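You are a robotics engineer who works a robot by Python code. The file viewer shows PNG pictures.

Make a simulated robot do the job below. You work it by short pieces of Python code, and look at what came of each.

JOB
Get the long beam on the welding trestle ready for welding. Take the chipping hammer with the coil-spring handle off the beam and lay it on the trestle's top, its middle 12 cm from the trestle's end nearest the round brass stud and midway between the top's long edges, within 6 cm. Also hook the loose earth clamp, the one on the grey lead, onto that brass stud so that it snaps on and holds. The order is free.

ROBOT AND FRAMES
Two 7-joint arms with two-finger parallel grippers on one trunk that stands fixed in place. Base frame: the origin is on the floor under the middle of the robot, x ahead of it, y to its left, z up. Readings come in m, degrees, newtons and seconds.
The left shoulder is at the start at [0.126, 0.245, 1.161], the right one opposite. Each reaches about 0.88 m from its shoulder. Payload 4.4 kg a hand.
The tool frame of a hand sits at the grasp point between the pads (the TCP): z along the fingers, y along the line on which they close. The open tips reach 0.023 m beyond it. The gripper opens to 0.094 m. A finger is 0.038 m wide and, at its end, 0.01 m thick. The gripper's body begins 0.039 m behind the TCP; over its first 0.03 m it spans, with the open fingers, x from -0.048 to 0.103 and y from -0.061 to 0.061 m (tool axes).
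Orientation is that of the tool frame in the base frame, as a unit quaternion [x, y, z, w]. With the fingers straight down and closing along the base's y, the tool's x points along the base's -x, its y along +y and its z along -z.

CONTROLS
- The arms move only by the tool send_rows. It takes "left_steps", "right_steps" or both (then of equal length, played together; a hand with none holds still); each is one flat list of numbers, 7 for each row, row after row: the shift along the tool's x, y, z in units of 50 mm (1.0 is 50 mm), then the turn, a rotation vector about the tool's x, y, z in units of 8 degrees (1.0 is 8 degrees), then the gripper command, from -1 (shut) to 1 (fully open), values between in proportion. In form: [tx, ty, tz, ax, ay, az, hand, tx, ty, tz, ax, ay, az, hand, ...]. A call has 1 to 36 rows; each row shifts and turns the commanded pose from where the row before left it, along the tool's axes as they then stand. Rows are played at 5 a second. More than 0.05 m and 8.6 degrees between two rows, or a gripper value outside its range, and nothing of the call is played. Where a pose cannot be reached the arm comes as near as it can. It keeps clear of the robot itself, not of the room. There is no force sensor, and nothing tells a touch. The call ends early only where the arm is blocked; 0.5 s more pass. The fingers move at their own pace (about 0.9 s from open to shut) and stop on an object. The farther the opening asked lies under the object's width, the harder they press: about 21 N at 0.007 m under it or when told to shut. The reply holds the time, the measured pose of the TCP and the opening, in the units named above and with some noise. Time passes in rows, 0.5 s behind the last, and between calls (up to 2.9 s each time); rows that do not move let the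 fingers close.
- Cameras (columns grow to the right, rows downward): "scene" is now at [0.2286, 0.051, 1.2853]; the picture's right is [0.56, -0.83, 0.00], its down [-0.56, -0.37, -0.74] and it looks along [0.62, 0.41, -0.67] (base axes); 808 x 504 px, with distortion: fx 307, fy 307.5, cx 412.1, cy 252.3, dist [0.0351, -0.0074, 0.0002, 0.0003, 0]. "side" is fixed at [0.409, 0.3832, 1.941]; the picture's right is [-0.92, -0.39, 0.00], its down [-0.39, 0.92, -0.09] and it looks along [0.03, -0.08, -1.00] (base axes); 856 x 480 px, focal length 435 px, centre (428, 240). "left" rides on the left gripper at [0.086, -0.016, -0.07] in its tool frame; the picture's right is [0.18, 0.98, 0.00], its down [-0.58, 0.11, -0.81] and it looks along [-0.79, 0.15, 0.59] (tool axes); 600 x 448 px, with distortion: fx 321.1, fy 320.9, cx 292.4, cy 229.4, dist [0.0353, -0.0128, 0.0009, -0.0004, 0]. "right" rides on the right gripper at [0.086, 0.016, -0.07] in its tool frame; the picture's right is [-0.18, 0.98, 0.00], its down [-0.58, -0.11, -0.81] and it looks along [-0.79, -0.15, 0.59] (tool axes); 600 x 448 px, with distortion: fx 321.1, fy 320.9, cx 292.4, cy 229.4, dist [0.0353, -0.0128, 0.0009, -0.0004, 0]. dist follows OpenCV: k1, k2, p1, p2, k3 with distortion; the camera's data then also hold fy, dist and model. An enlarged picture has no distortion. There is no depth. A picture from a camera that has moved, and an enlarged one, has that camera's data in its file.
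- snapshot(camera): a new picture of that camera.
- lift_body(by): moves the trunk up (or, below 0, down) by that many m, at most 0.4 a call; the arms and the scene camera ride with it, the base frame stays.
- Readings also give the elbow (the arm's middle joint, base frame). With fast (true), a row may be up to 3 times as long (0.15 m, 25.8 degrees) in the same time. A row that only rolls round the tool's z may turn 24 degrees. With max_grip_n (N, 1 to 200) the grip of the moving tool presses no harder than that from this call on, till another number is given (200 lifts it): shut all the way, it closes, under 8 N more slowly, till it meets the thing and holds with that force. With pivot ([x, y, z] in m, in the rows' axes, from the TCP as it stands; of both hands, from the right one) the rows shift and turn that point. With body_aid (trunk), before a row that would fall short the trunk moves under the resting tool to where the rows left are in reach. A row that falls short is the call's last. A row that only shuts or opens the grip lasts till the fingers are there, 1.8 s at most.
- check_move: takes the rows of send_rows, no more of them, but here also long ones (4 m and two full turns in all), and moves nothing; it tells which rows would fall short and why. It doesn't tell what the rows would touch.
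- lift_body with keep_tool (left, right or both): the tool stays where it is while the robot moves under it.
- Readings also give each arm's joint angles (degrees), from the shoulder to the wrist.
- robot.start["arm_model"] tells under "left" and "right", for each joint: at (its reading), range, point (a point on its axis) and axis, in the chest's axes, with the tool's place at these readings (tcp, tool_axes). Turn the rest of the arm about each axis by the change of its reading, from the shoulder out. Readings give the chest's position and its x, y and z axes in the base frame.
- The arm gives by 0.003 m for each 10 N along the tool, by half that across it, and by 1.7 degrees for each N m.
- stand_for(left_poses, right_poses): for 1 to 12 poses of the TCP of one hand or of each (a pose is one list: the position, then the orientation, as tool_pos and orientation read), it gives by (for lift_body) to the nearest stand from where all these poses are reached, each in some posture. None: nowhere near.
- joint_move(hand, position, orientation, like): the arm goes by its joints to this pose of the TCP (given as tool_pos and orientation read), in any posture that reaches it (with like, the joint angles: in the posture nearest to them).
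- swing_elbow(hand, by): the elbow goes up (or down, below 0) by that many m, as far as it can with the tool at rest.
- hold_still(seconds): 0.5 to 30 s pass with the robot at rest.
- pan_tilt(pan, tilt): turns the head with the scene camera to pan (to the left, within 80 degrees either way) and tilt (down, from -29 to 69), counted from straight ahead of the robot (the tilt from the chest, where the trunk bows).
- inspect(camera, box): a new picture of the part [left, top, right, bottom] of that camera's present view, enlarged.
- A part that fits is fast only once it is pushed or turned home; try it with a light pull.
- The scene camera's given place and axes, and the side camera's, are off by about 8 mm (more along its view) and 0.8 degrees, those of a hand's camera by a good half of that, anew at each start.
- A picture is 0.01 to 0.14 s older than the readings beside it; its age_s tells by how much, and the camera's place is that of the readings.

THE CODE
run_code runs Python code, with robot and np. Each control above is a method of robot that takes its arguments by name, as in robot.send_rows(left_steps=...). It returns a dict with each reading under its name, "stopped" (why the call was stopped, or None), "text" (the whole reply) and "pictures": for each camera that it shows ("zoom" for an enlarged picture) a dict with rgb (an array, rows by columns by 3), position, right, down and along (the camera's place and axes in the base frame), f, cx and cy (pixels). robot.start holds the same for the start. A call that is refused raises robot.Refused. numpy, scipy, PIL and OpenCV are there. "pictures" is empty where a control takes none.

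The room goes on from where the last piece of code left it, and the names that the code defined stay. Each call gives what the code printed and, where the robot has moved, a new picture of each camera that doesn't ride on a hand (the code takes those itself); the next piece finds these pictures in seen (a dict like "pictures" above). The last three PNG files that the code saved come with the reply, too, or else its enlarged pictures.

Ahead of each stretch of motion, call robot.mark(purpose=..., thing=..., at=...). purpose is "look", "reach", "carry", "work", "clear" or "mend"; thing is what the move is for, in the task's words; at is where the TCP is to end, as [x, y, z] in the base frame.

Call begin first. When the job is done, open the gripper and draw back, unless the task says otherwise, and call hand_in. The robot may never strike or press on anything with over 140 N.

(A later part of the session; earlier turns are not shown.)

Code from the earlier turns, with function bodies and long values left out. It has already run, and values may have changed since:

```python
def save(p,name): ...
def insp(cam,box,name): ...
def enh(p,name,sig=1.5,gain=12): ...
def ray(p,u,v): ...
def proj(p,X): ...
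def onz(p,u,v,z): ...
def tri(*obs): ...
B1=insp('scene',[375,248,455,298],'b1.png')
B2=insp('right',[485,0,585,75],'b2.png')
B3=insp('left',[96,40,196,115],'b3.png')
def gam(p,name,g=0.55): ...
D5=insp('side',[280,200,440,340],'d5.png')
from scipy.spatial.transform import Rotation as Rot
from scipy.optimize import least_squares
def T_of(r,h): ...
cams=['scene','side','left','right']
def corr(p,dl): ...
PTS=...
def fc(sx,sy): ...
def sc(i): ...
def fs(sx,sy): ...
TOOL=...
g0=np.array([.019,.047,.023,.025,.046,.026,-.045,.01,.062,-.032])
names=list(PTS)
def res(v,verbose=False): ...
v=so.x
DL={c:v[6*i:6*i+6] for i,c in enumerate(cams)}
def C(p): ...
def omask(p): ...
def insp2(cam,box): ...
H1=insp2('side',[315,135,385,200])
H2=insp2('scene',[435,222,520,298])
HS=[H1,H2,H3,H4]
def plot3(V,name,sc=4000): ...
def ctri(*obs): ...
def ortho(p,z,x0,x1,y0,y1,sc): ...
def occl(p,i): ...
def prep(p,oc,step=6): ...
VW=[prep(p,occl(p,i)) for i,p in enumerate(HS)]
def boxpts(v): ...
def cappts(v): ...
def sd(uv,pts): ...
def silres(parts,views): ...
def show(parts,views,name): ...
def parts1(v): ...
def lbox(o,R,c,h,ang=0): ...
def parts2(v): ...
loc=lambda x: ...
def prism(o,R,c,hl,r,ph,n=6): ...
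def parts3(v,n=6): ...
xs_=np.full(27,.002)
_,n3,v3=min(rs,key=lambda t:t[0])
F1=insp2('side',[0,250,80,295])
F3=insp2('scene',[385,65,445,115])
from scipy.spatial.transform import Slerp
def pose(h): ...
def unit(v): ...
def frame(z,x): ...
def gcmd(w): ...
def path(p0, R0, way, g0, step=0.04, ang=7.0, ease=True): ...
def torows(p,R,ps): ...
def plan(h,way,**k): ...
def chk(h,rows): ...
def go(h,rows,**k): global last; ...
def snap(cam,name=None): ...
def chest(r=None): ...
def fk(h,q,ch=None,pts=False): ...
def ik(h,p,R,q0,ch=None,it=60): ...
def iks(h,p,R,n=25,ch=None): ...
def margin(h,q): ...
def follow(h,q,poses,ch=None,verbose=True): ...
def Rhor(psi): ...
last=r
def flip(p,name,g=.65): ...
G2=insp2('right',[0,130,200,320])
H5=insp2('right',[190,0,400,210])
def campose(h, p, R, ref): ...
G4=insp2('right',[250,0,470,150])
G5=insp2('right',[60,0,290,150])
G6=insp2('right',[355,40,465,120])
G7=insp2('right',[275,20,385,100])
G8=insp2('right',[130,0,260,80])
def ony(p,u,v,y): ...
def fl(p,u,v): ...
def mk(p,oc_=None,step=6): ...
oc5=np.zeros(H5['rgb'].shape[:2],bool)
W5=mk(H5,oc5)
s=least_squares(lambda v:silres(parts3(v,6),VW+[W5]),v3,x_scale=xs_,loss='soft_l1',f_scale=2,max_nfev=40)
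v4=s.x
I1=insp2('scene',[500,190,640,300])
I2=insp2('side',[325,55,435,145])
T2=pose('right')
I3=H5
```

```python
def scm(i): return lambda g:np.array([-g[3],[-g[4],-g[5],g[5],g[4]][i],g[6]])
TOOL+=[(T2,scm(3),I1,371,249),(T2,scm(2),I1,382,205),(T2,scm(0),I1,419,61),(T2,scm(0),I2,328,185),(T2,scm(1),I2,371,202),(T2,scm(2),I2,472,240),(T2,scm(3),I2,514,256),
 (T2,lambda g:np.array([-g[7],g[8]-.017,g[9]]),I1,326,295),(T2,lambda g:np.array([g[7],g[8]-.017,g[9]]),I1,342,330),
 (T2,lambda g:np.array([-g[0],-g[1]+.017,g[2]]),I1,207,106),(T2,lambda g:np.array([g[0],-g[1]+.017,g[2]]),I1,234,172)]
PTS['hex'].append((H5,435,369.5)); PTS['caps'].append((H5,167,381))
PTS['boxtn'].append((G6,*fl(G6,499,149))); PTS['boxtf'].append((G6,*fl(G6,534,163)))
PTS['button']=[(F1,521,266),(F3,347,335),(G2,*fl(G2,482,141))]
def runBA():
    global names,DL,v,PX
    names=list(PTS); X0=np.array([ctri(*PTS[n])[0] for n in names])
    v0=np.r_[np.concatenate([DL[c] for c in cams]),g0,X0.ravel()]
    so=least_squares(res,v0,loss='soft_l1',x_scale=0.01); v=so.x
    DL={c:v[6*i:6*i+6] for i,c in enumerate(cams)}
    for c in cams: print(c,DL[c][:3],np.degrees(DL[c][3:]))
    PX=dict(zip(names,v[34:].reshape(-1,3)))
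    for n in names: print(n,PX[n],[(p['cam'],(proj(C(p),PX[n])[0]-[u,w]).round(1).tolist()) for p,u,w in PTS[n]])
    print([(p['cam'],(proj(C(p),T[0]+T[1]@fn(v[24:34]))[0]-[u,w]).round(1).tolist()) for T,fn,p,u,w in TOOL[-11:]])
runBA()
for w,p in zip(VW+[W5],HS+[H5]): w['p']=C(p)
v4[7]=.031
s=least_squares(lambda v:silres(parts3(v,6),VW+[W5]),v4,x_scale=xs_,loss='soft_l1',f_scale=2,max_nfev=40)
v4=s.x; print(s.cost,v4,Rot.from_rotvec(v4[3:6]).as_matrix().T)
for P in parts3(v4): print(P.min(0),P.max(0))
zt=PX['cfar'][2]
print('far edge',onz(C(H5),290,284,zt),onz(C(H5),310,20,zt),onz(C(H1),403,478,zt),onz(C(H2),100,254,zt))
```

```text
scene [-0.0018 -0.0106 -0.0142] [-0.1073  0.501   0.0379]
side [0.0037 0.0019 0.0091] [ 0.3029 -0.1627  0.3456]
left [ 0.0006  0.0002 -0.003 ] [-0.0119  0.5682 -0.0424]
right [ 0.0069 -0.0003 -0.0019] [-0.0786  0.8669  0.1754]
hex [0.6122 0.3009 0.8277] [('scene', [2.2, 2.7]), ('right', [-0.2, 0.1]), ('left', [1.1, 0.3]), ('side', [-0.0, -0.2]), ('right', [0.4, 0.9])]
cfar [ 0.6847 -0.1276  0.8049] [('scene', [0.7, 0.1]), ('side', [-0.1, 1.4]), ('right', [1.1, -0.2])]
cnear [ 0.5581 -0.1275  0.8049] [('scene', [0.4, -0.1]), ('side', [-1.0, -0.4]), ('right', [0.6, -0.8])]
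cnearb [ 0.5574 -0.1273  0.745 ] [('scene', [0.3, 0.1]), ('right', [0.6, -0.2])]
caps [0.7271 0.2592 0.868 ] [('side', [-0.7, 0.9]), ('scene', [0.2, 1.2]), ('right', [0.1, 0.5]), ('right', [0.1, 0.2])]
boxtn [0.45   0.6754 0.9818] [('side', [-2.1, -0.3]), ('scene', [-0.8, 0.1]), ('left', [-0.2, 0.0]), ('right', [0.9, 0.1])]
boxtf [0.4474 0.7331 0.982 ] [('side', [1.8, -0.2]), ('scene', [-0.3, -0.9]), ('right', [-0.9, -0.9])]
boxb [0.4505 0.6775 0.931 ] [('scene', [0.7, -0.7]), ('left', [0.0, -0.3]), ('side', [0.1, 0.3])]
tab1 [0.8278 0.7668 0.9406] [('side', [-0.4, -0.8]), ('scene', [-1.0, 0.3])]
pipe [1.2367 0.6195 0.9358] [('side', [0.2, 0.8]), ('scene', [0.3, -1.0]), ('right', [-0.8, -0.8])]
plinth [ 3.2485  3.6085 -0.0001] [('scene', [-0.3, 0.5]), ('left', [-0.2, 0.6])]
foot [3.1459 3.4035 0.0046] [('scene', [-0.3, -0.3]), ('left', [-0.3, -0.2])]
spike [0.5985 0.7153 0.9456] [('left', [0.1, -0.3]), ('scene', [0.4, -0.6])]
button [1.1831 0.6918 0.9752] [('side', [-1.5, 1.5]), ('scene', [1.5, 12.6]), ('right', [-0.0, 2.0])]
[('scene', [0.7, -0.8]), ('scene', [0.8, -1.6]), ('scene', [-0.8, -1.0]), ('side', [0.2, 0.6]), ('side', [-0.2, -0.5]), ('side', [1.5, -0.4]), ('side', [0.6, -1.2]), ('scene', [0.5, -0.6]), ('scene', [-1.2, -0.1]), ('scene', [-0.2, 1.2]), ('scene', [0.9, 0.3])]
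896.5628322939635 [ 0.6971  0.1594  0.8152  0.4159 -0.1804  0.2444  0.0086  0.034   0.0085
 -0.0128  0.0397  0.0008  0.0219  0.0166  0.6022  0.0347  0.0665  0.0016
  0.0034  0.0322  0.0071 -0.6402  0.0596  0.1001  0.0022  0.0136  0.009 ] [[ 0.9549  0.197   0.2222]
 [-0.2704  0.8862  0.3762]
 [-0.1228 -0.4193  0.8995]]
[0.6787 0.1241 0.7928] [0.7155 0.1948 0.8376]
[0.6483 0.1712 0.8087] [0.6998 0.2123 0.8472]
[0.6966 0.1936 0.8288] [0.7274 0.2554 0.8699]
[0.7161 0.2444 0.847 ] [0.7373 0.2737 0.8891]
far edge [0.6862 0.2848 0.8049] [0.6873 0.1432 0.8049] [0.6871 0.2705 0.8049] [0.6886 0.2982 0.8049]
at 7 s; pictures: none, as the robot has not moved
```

```python
oc=v4[:3].copy(); Rc=Rot.from_rotvec(v4[3:6]).as_matrix()
es=unit([Rc[0,1],Rc[1,1],0]); Rg=frame([0,0,-1],-es)
pg=oc-0.002*es; pg[2]=.8315
print(pg,Rg)
rows=plan('right',[(pg+[0,0,.055]-.008*es,Rg,gcmd(.036)),(pg,Rg,gcmd(.036))],step=.035); chk('right',rows)
robot.mark(purpose='reach',thing='loose earth clamp',at=[float(x) for x in pg])
go('right',rows)
R3=snap('right'); flip(R3,'r3.png',.7)
J1=insp2('scene',[420,200,560,320]); gam(J1,'j1.png',.6)
```

```text
[0.6977 0.1575 0.8315] [[ 0.2918 -0.9565  0.    ]
 [-0.9565 -0.2918  0.    ]
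 [ 0.     -0.     -1.    ]]
every row is in reach
right 12 rows; stopped: None pos [0.6992, 0.1588, 0.8331] w 0.0358 q [102.1, 2.5, -96.0, 39.1, 100.4, -69.8, -50.3] elbow [0.495, -0.0971, 1.1085] t 10.2
at 10 s; pictures: scene, side, r3.png, j1.png
```

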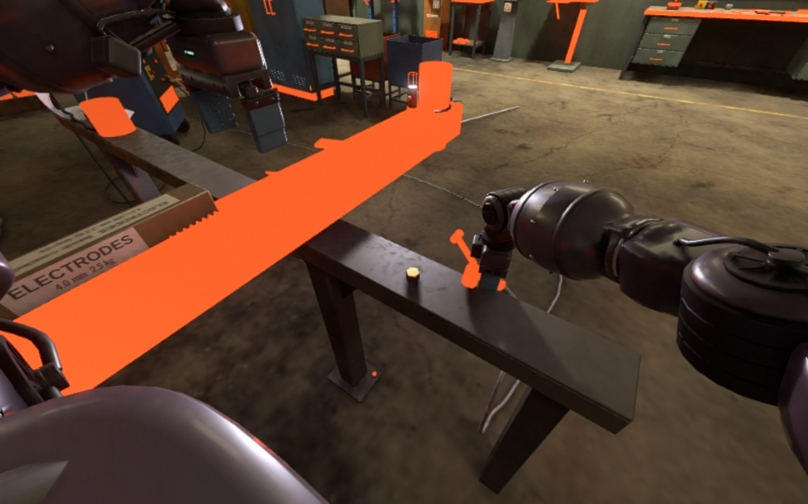

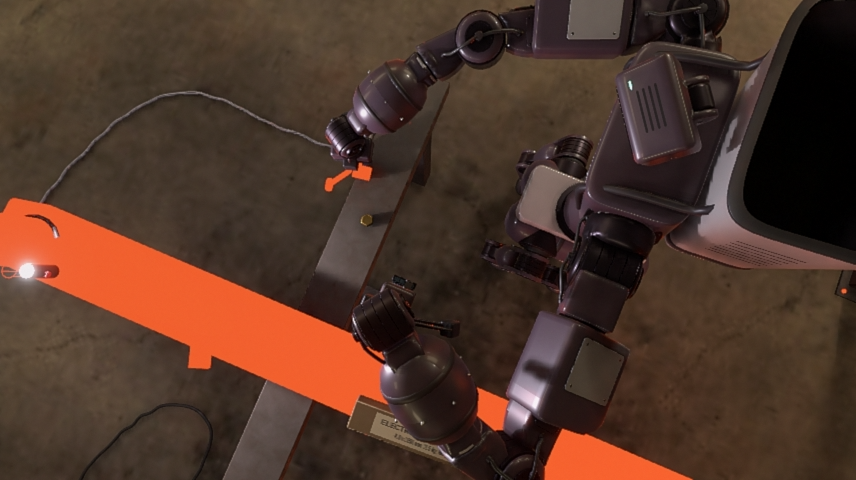

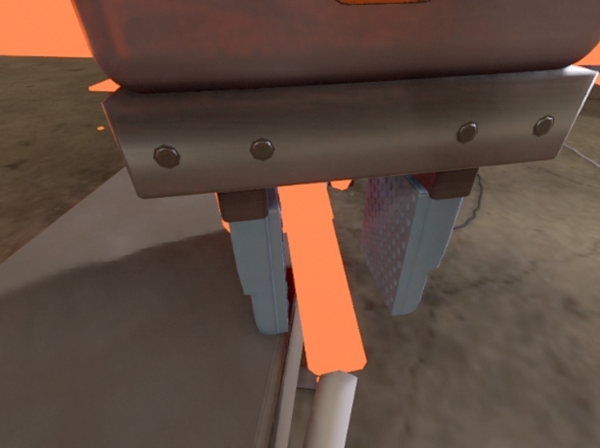

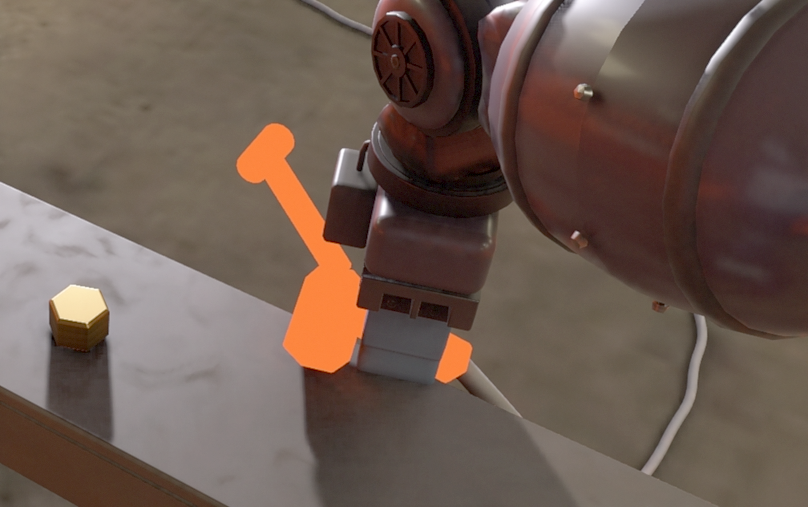

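```python
p,R=pose('right')
rows=torows(p,R,[(pg,R,gcmd(.036))])+[0,0,0,0,0,0,-1]
go('right',rows)
R4=snap('right'); flip(R4,'r4.png',.7)
J2=insp2('scene',[420,200,560,320]); gam(J2,'j2.png',.6)
J3=insp2('side',[310,120,410,210]); gam(J3,'j3.png',.6)
```

```text
right 2 rows; stopped: None pos [0.6969, 0.1591, 0.834] w 0.0177 q [102.0, 2.9, -96.0, 39.8, 100.3, -69.8, -49.9] elbow [0.4963, -0.0992, 1.1094] t 10.9
at 12 s; pictures: scene, side, r4.png, j2.png, j3.png
```

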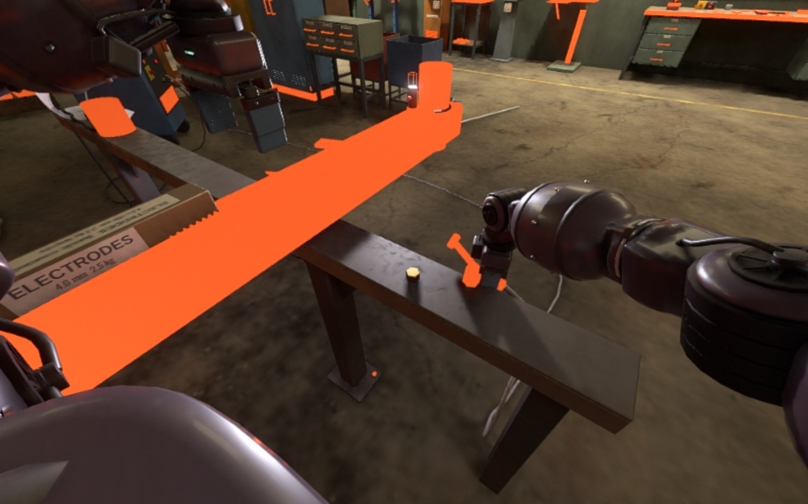

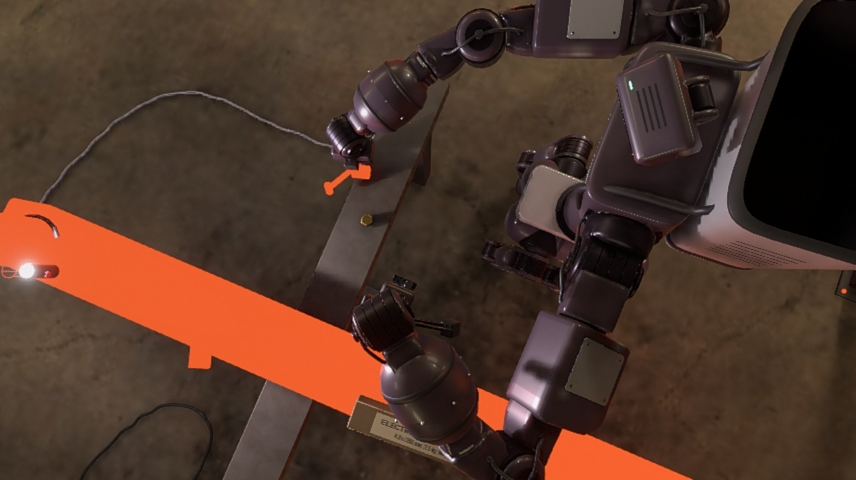

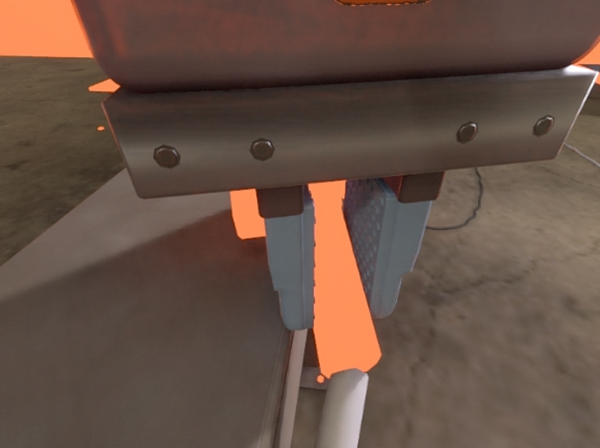

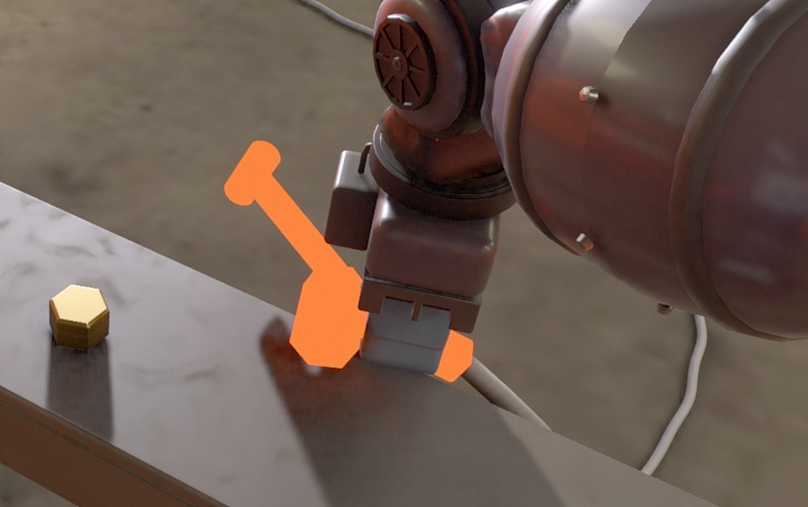

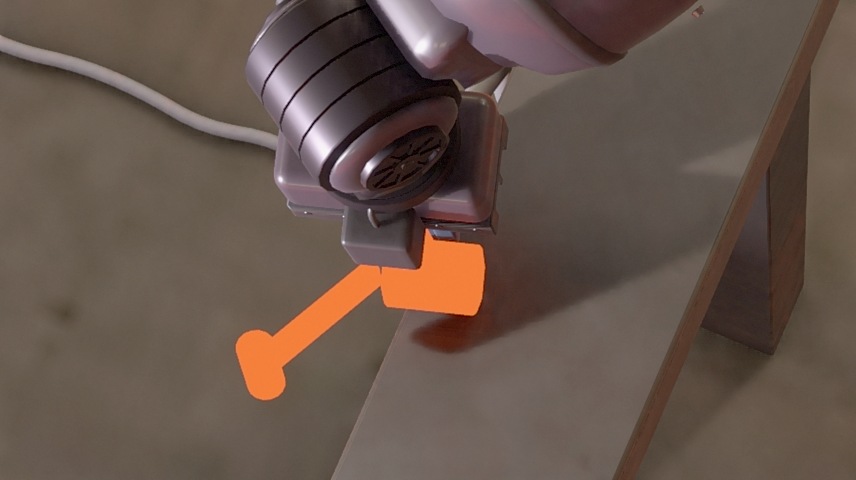

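```python
# clamp model, origin at the centre of the head's open end; x' along the head, y' toward the lever
hb=np.array([v4[9]-v4[12],v4[10],0.])
def cparts(o,R,lev=0.):
    piv=v4[15:18]-v4[19]*np.array([-np.sin(v4[21]),np.cos(v4[21]),0]); Rz=Rot.from_rotvec([0,0,lev]).as_matrix()
    oo=o-R@hb; c=piv+Rz@(v4[15:18]-piv); k=piv+Rz@(v4[22:25]-piv); c[2]=k[2]=0
    return [lbox(oo,R,np.zeros(3),v4[6:9]),prism(oo,R,np.array([v4[9],v4[10],0]),v4[12],v4[13],np.pi/6),lbox(oo,R,c,v4[18:21],v4[21]+lev),
            cappts(np.r_[oo+R@(k+[0,0,v4[25]]),oo+R@(k-[0,0,v4[25]]),v4[26]])]
def cviews(pics,o,R,marg=.012):
    out=[]
    for p in pics:
        w=mk(p,step=4); d=np.min([sd(proj(w['p'],P),w['pts']) for P in cparts(o,R)],0)
        w['pts']=w['pts'][d<marg*p['f']/np.linalg.norm(o-p['position'])]; w['s']=p['f']/np.linalg.norm(o-p['position'])*.0004; out.append(w)
    return out
def cfit(pics,o,R,name='fit.png',marg=.012):
    vs=cviews(pics,o,R,marg)
    def f(x):
        P=cparts(o+x[:3],Rot.from_rotvec(x[3:6]).as_matrix()@R,x[6]); r=[]
        for w in vs:
            d=np.min([sd(proj(w['p'],Q),w['pts']) for Q in P],0)/max(w['s'],1)
            r+=list(np.where(d<0,-np.sqrt(np.log1p(d*d)),np.sqrt(2*(np.sqrt(1+d*d)-1))))
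        return np.r_[r,x[6]/.05]
    s=least_squares(f,np.zeros(7),x_scale=[.002]*3+[.05]*4); x=s.x
    o2,R2=o+x[:3],Rot.from_rotvec(x[3:6]).as_matrix()@R
    print('cost',round(s.cost),'n',len(s.fun),'o',o2,'lever',round(np.degrees(x[6]),1),'\naxes',R2.T.round(3).tolist())
    show(cparts(o2,R2,x[6]),vs,name); return o2,R2
Tg=pose('right')
Rguess=frame(np.cross(-Tg[1][:,1],Rc[:,1]),-Tg[1][:,1]); oguess=oc+Rguess@hb
oh,Rh=cfit([J2,J3,R4],oguess,Rguess)
oT=Tg[1].T@(oh-Tg[0]); RT=Tg[1].T@Rh; print(oT,RT)
```

```text
cost 506 n 480 o [0.6551 0.1858 0.828 ] lever 1.8 
axes [[0.966, 0.258, -0.007], [-0.24, 0.906, 0.348], [0.097, -0.335, 0.937]]
[-0.0378  0.0321  0.006 ] [[ 0.0368 -0.9366  0.3484]
 [-0.9993 -0.0371  0.006 ]
 [ 0.0073 -0.3484 -0.9373]]
at 12 s; pictures: fit.png
```

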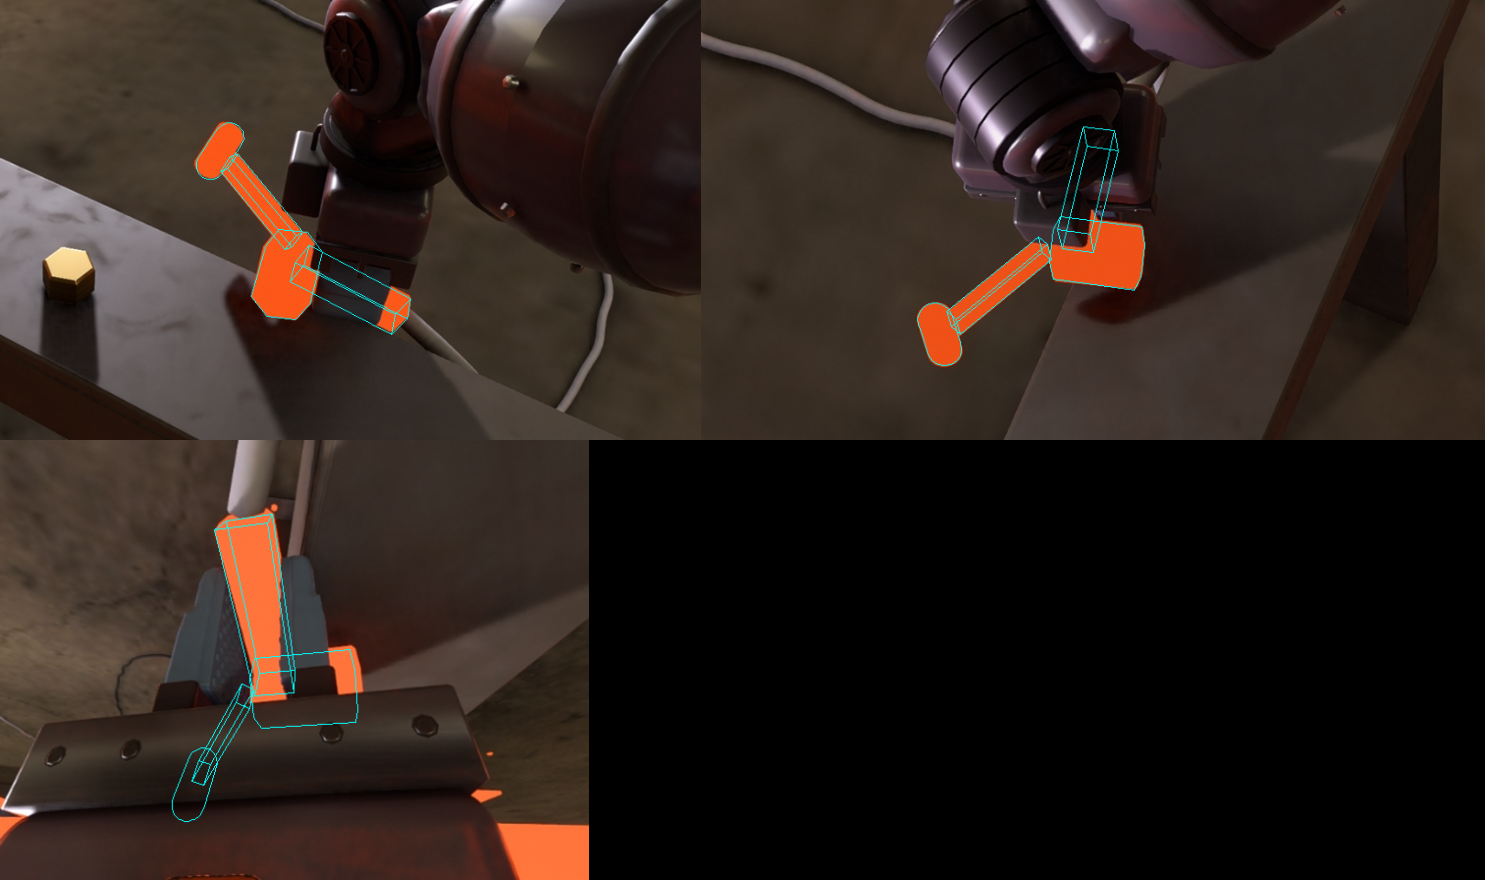

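```python
stud=PX['hex'].copy()
vs_=[onz(C(B1),u,w,stud[2])-stud for u,w in [(364,199),(430,209),(449,255),(402,290),(335,279),(317,234)]]
print([round(np.degrees(np.arctan2(a[1],a[0]))%60,1) for a in vs_],[round(np.linalg.norm(a),4) for a in vs_])
def upright(az): a=np.radians(az); y=-np.array([np.cos(a),np.sin(a),0]); x=np.array([0,0,1.]); return np.stack([x,y,np.cross(x,y)],1)
def tcp_for(o,Rcl): R=Rcl@RT.T; return o-R@oT,R
AZ=-35.
pA,RA=tcp_for(stud+[0,0,.06],upright(AZ)); print(pA,RA)
p,R=pose('right')
Rm=Slerp([0,1],Rot.from_matrix([R,RA]))(.45).as_matrix()
rows=plan('right',[(p+[0,0,.04],R,-1),(np.array([.668,.205,.925]),Rm,-1),(pA,RA,-1)],step=.025,ang=6); chk('right',rows)
follow('right',last['right_joint angles'],[(p+[0,0,.04],R),(np.array([.668,.205,.925]),Rm),(pA,RA),(pA-[0,0,.06],RA)])
```

```text
[np.float64(51.0), np.float64(53.0), np.float64(53.5), np.float64(48.9), np.float64(45.3), np.float64(49.1)] [np.float64(0.0151), np.float64(0.015), np.float64(0.0138), np.float64(0.0131), np.float64(0.0142), np.float64(0.015)]
[0.6279 0.2672 0.9211] [[ 0.5674  0.0269  0.823 ]
 [-0.8226 -0.0262  0.568 ]
 [ 0.0368 -0.9993  0.0073]]
every row is in reach
    [105.   6. -95.  45. 101. -72. -48.] err 0.0000 margin 26 elbow [ 0.5012 -0.109   1.1372]
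    [ 115.   14. -105.   80.   55.  -46.    1.] err 0.0000 margin 26 elbow [ 0.5138 -0.1444  1.2128]
    [ 104.    5. -109.   79.  -18.  -68.   36.] err 0.0000 margin 26 elbow [ 0.4984 -0.1093  1.1186]
    [  98.    1. -113.   70.  -22.  -67.   40.] err 0.0000 margin 24 elbow [ 0.483  -0.0979  1.0738]
at 12 s; pictures: scene, side
```

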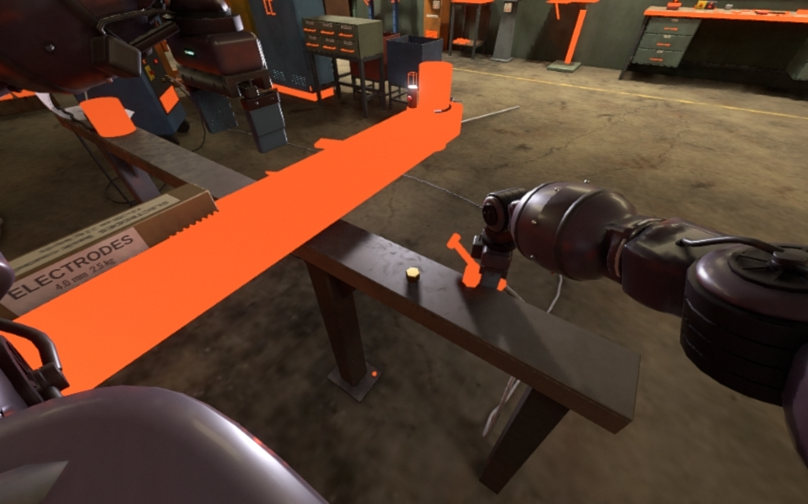

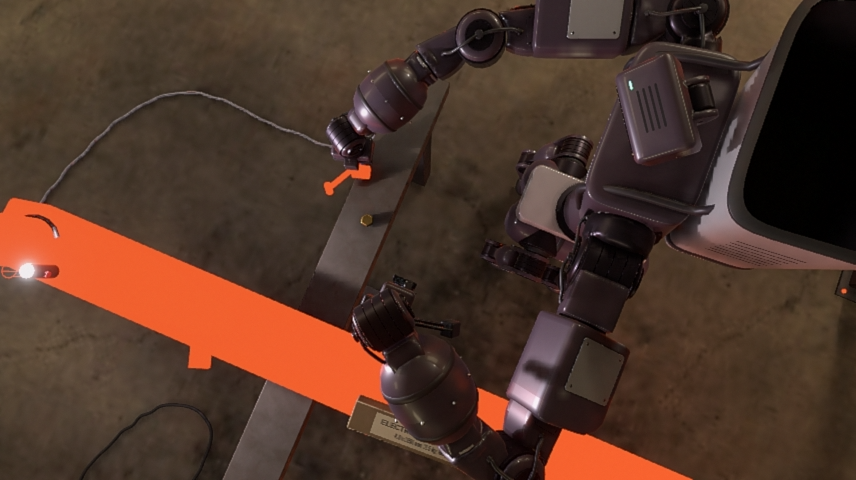

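```python
AZ=-39.
pA,RA=tcp_for(stud+[0,0,.06],upright(AZ))
Rm=Slerp([0,1],Rot.from_matrix([R,RA]))(.45).as_matrix()
rows=plan('right',[(p+[0,0,.04],R,-1),(np.array([.668,.205,.925]),Rm,-1),(pA,RA,-1)],step=.025,ang=6)
robot.mark(purpose='carry',thing='loose earth clamp',at=[float(x) for x in pA-[0,0,.06]])
go('right',rows)
R5=snap('right','r5.png')
K1=insp2('scene',[350,180,500,310]); gam(K1,'k1.png',.6)
K2=insp2('side',[310,160,430,270]); gam(K2,'k2.png',.6)
```

```text
right 18 rows; stopped: None pos [0.626, 0.2656, 0.9169] w 0.0178 q [107.4, 2.1, -113.4, 78.6, -11.2, -73.1, 39.6] elbow [0.4965, -0.0905, 1.1328] t 15.6
at 16 s; pictures: scene, side, r5.png, k1.png, k2.png
```

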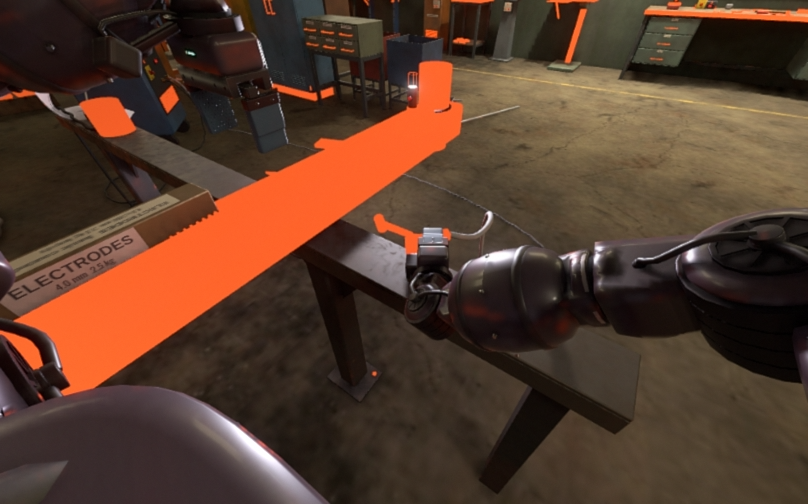

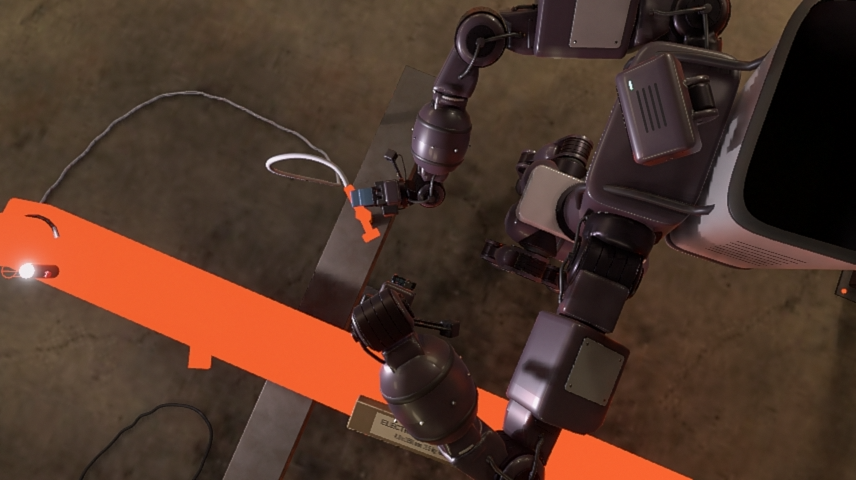

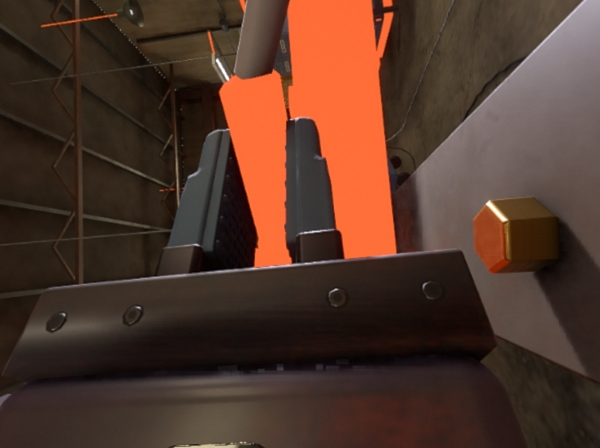

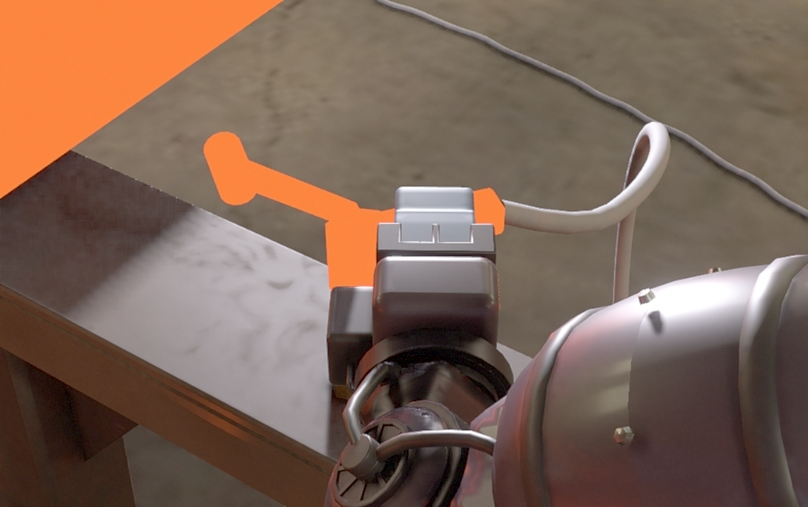

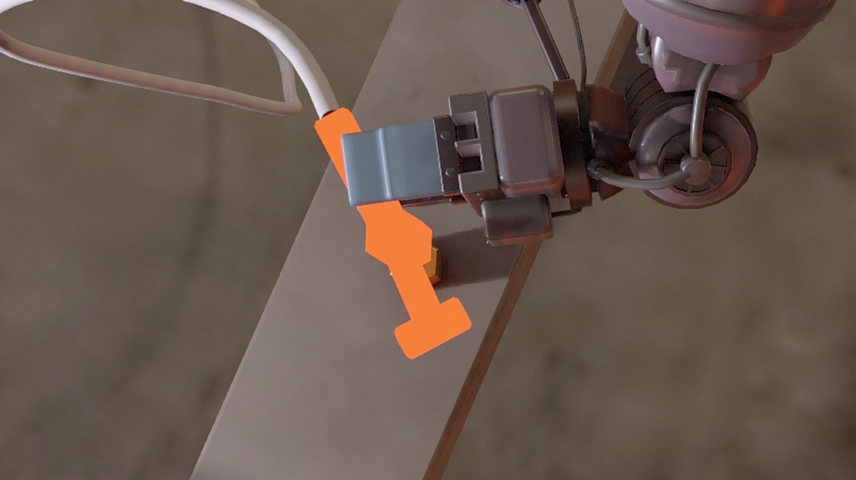

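```python
print('planned',pA,'now',pose('right')[0],np.degrees(Rot.from_matrix(pose('right')[1]@RA.T).as_rotvec()))
K3=insp2('right',[440,175,590,290]); gam(K3,'k3.png',.6)
K4=insp2('left',[60,20,230,150]); gam(K4,'k4.png',.6)
Tn=pose('right')
on,Rn_=cfit([K1,K2,K4],Tn[0]+Tn[1]@oT,Tn[1]@RT,marg=.008)
print('in tool',Tn[1].T@(on-Tn[0]),Tn[1].T@Rn_)
```

```text
planned [0.6255 0.2662 0.9211] now [0.626  0.2656 0.9169] [0.0758 0.0683 0.249 ]
cost 471 n 446 o [0.6111 0.2975 0.8812] lever -1.2 
axes [[-0.019, 0.047, 0.999], [-0.78, 0.625, -0.044], [-0.626, -0.779, 0.024]]
in tool [-0.0362  0.0344  0.0033] [[-0.0148 -0.937   0.349 ]
 [-0.9998  0.0088 -0.0185]
 [ 0.0143 -0.3492 -0.937 ]]
at 16 s; pictures: k3.png, k4.png, fit.png
```

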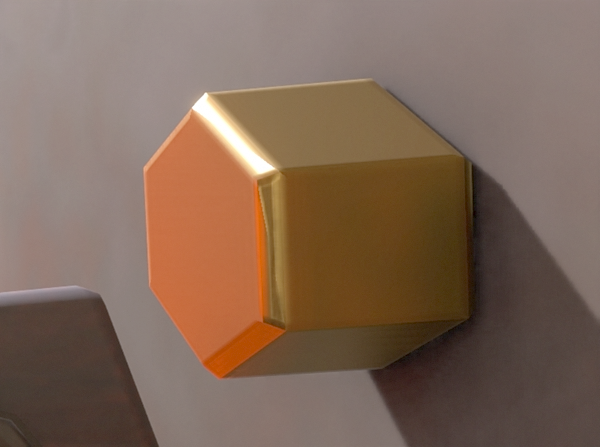

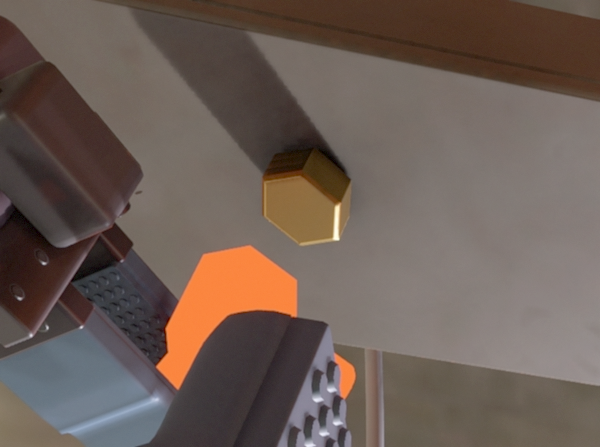

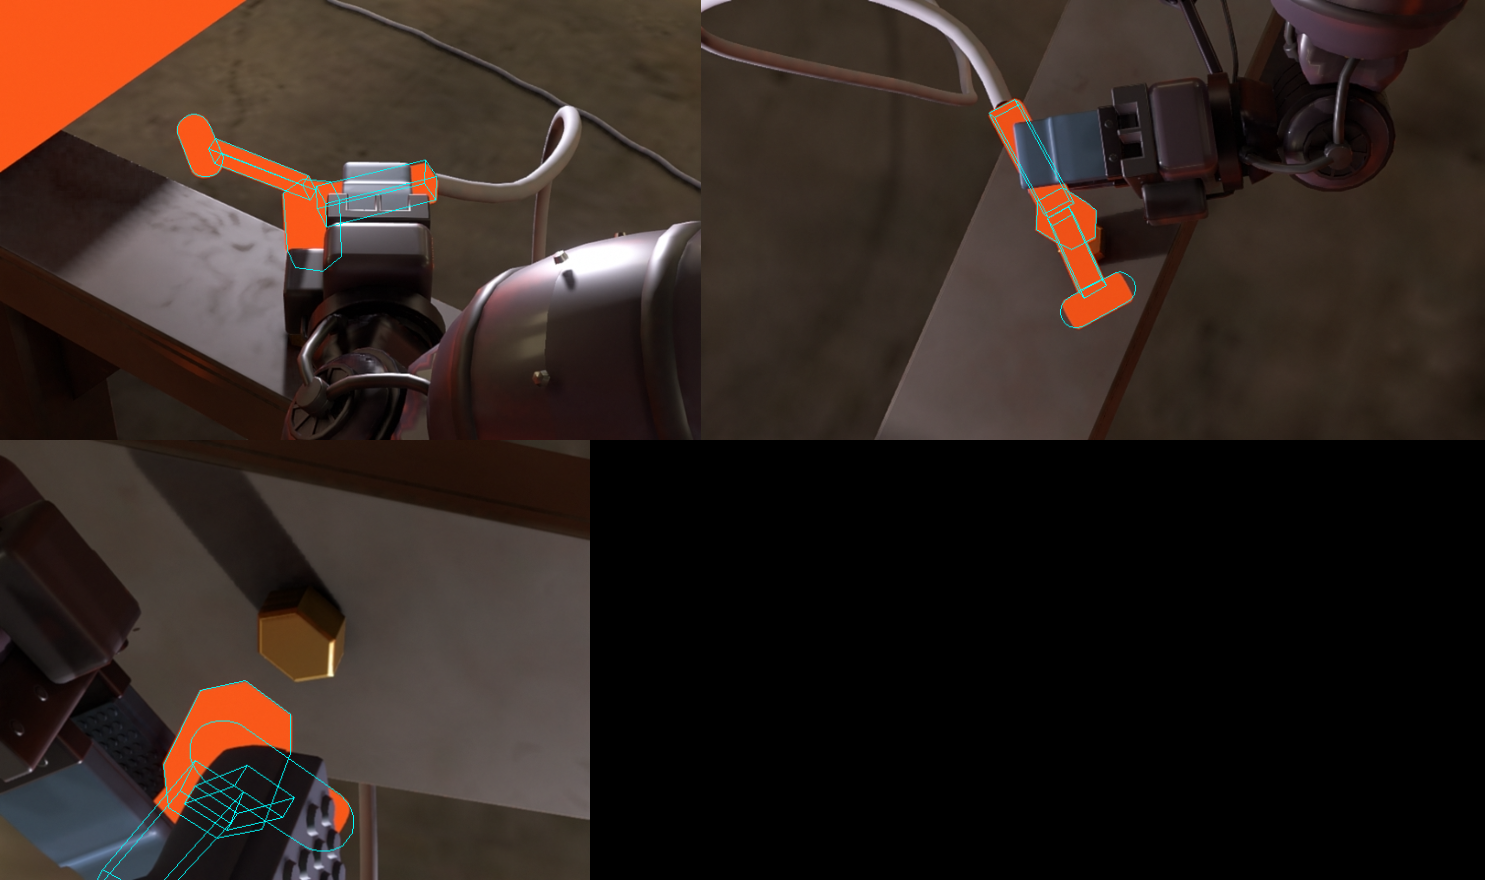

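```python
print('stud in K3 predicted',proj(C(K3),stud),'seen 203,240 ->',ctri((K3,203,240),(D5,452,68.5),(B3,298,245),(B2,261,183)))
oT=Tn[1].T@(on-Tn[0]); RT=Slerp([0,1],Rot.from_matrix([Tn[1].T@Rn_,frame([.349,0,-.937],[0,-1,0])]))(.5).as_matrix()
pB,RB=tcp_for(stud+[0,0,.007],upright(AZ))
rows=plan('right',[(pB+[0,0,.03],RB,-1),(pB,RB,-1)],step=.01,ang=3)
go('right',rows); print('planned',pB,np.degrees(Rot.from_matrix(pose('right')[1]@RB.T).as_rotvec()))
R6=snap('right','r6.png')
K5=insp2('right',[290,160,450,290]); gam(K5,'k5.png',.6)
K6=insp2('left',[60,20,230,150]); gam(K6,'k6.png',.6)
```

```text
stud in K3 predicted [[232.3693 251.5267]] seen 203,240 -> (array([0.6122, 0.301 , 0.8291]), [0.002, 0.0004, 0.0008, 0.001])
right 6 rows; stopped: None pos [0.6282, 0.2663, 0.8697] w 0.0178 q [102.0, -1.1, -115.5, 71.7, -14.9, -71.9, 44.0] elbow [0.481, -0.0812, 1.0912] t 17.7
planned [0.6278 0.2677 0.8688] [ 0.1814 -0.0134  0.0309]
at 18 s; pictures: scene, side, r6.png, k5.png, k6.png
```

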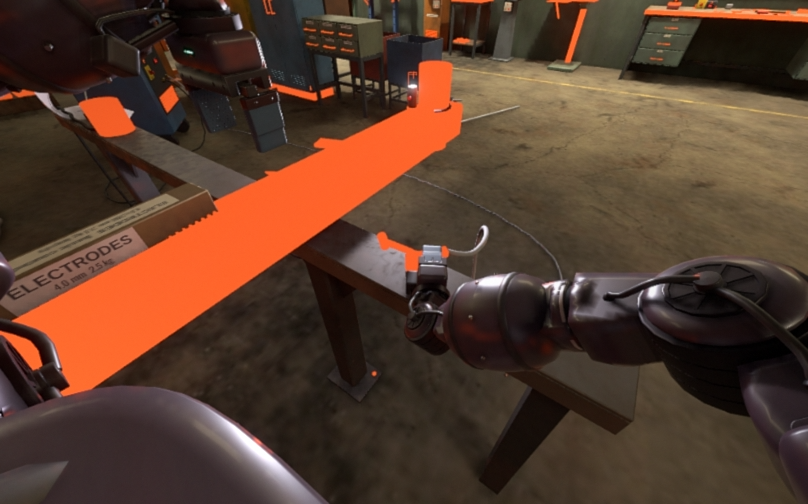

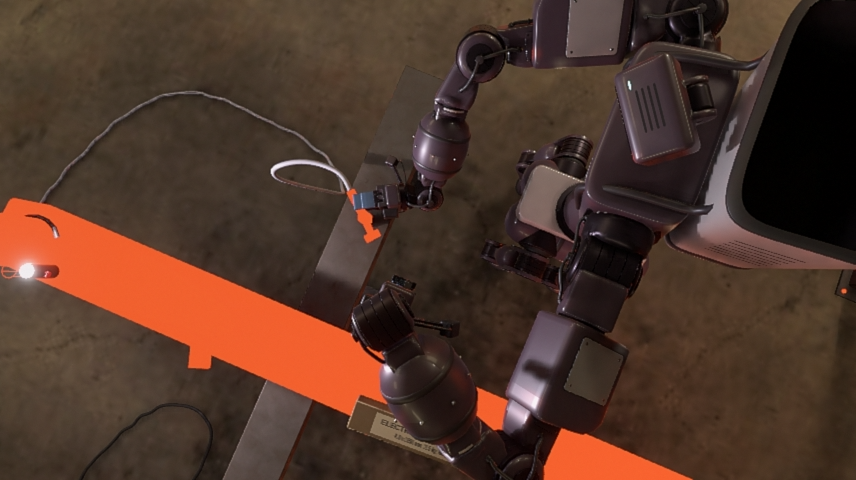

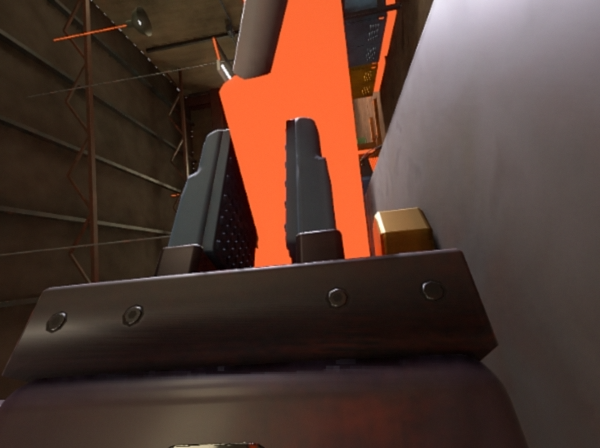

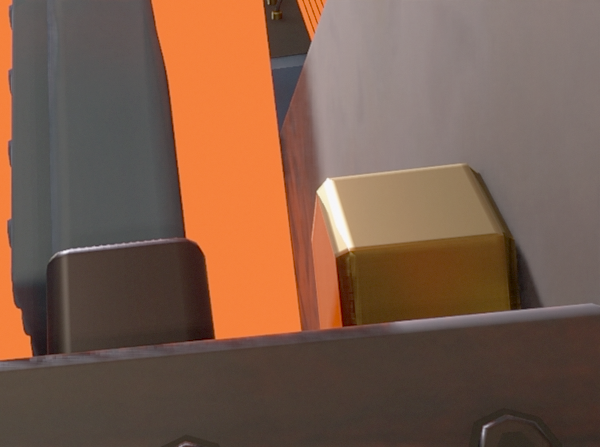

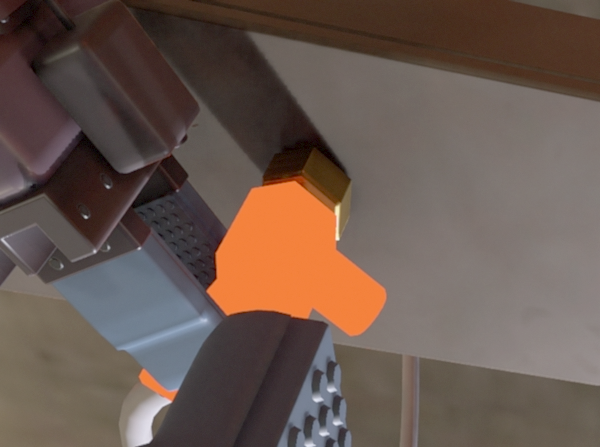

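```python
def cylpts(a,b,r):
    d=unit(b-a); u=unit(np.cross(d,[.3,.5,.8])); w=np.cross(d,u); t=np.linspace(0,2*np.pi,16,endpoint=False); c=np.cos(t)[:,None]*u+np.sin(t)[:,None]*w
    return np.vstack([a+r*c+.002*d,b+r*c-.002*d,a+(r-.002)*c,b+(r-.002)*c])
def cparts(o,R,lev=0.):
    piv=v4[15:18]-v4[19]*np.array([-np.sin(v4[21]),np.cos(v4[21]),0]); Rz=Rot.from_rotvec([0,0,lev]).as_matrix()
    oo=o-R@hb; c=piv+Rz@(v4[15:18]-piv); k=piv+Rz@(v4[22:25]-piv); c[2]=k[2]=0
    return [lbox(oo,R,np.zeros(3),v4[6:9]),prism(oo,R,np.array([v4[9],v4[10],0]),v4[12],v4[13],np.pi/6),lbox(oo,R,c,v4[18:21],v4[21]+lev),
            cylpts(oo+R@(k+[0,0,.0175]),oo+R@(k-[0,0,.0175]),.009)]
K1=insp2('scene',[350,200,480,310]);K2=insp2('side',[320,170,410,260])
Tn=pose('right')
on,Rn_=cfit([K1,K2,K6],Tn[0]+Tn[1]@oT,Tn[1]@RT,marg=.006)
print('offset to stud',stud-on)
```

```text
cost 486 n 507 o [0.6125 0.3003 0.8344] lever -0.3 
axes [[0.015, -0.003, 1.0], [-0.775, 0.632, 0.013], [-0.632, -0.775, 0.007]]
offset to stud [-0.0002  0.0006 -0.0067]
at 18 s; pictures: fit.png
```

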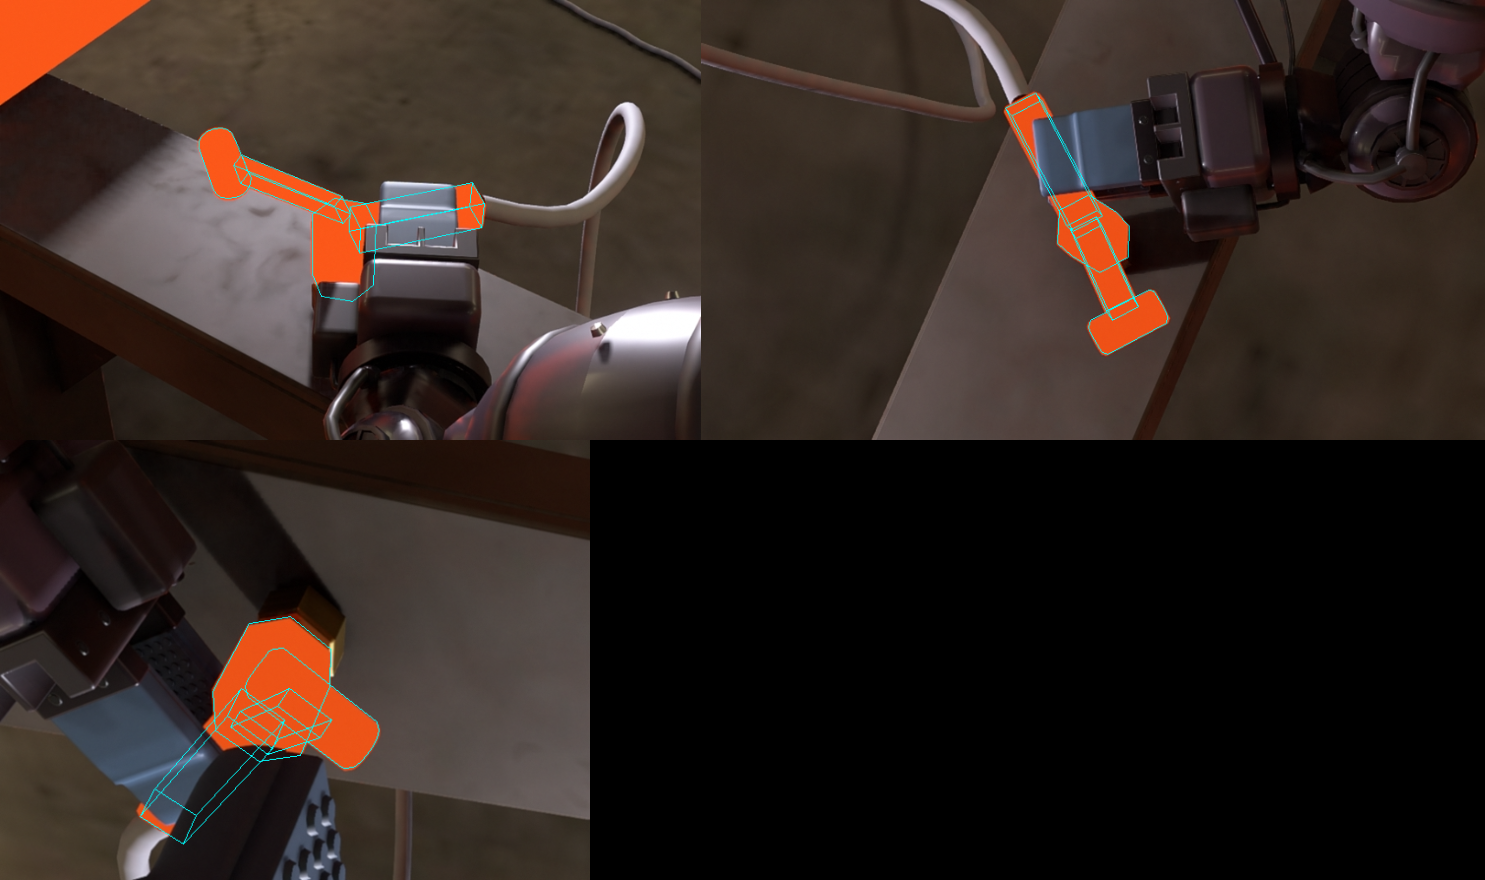

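```python
def rel(h,ds,g):
    p,R=pose(h); rows=[]
    for d in ds: rows+=list(R.T@np.array(d,float)/.05)+[0,0,0,g]
    return [float(x) for x in rows]
def state(marg=.006):
    global K1,K2,K6,on,Rn_,Tn
    K5=insp2('right',[290,160,450,290]); gam(K5,'k5.png',.6)
    K1=insp2('scene',[350,200,480,310]);K2=insp2('side',[320,170,410,260]);K6=insp2('left',[60,20,230,150])
    Tn=pose('right'); on,Rn_=cfit([K1,K2,K6],on,Rn_,marg=marg); print('head - stud',on-stud,'in tool',Tn[1].T@(on-Tn[0]))
pre=pose('right')
robot.mark(purpose='work',thing='earth clamp onto the brass stud',at=[float(x) for x in pre[0]+[0,0,-.008]])
go('right',rel('right',[[0,.0005,-.004],[0,0,-.003],[0,0,-.003],[0,0,0]],-1))
print('moved',pose('right')[0]-pre[0],np.degrees(Rot.from_matrix(pose('right')[1]@pre[1].T).as_rotvec()))
on=on+pose('right')[0]-pre[0]; state()
```

```text
right 4 rows; stopped: None pos [0.6271, 0.2666, 0.8653] w 0.0181 q [100.9, -1.7, -115.8, 70.1, -16.2, -71.8, 44.6] elbow [0.4801, -0.0802, 1.0842] t 18.8
moved [-0.0011  0.0003 -0.0044] [ 0.3624 -0.6735  0.0664]
cost 578 n 504 o [0.6112 0.2999 0.83  ] lever -0.5 
axes [[0.017, 0.008, 1.0], [-0.779, 0.627, 0.008], [-0.627, -0.779, 0.017]]
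head - stud [-0.0011 -0.001   0.0023] in tool [-0.0364  0.0357  0.0025]
at 19 s; pictures: scene, side, k5.png, fit.png
```

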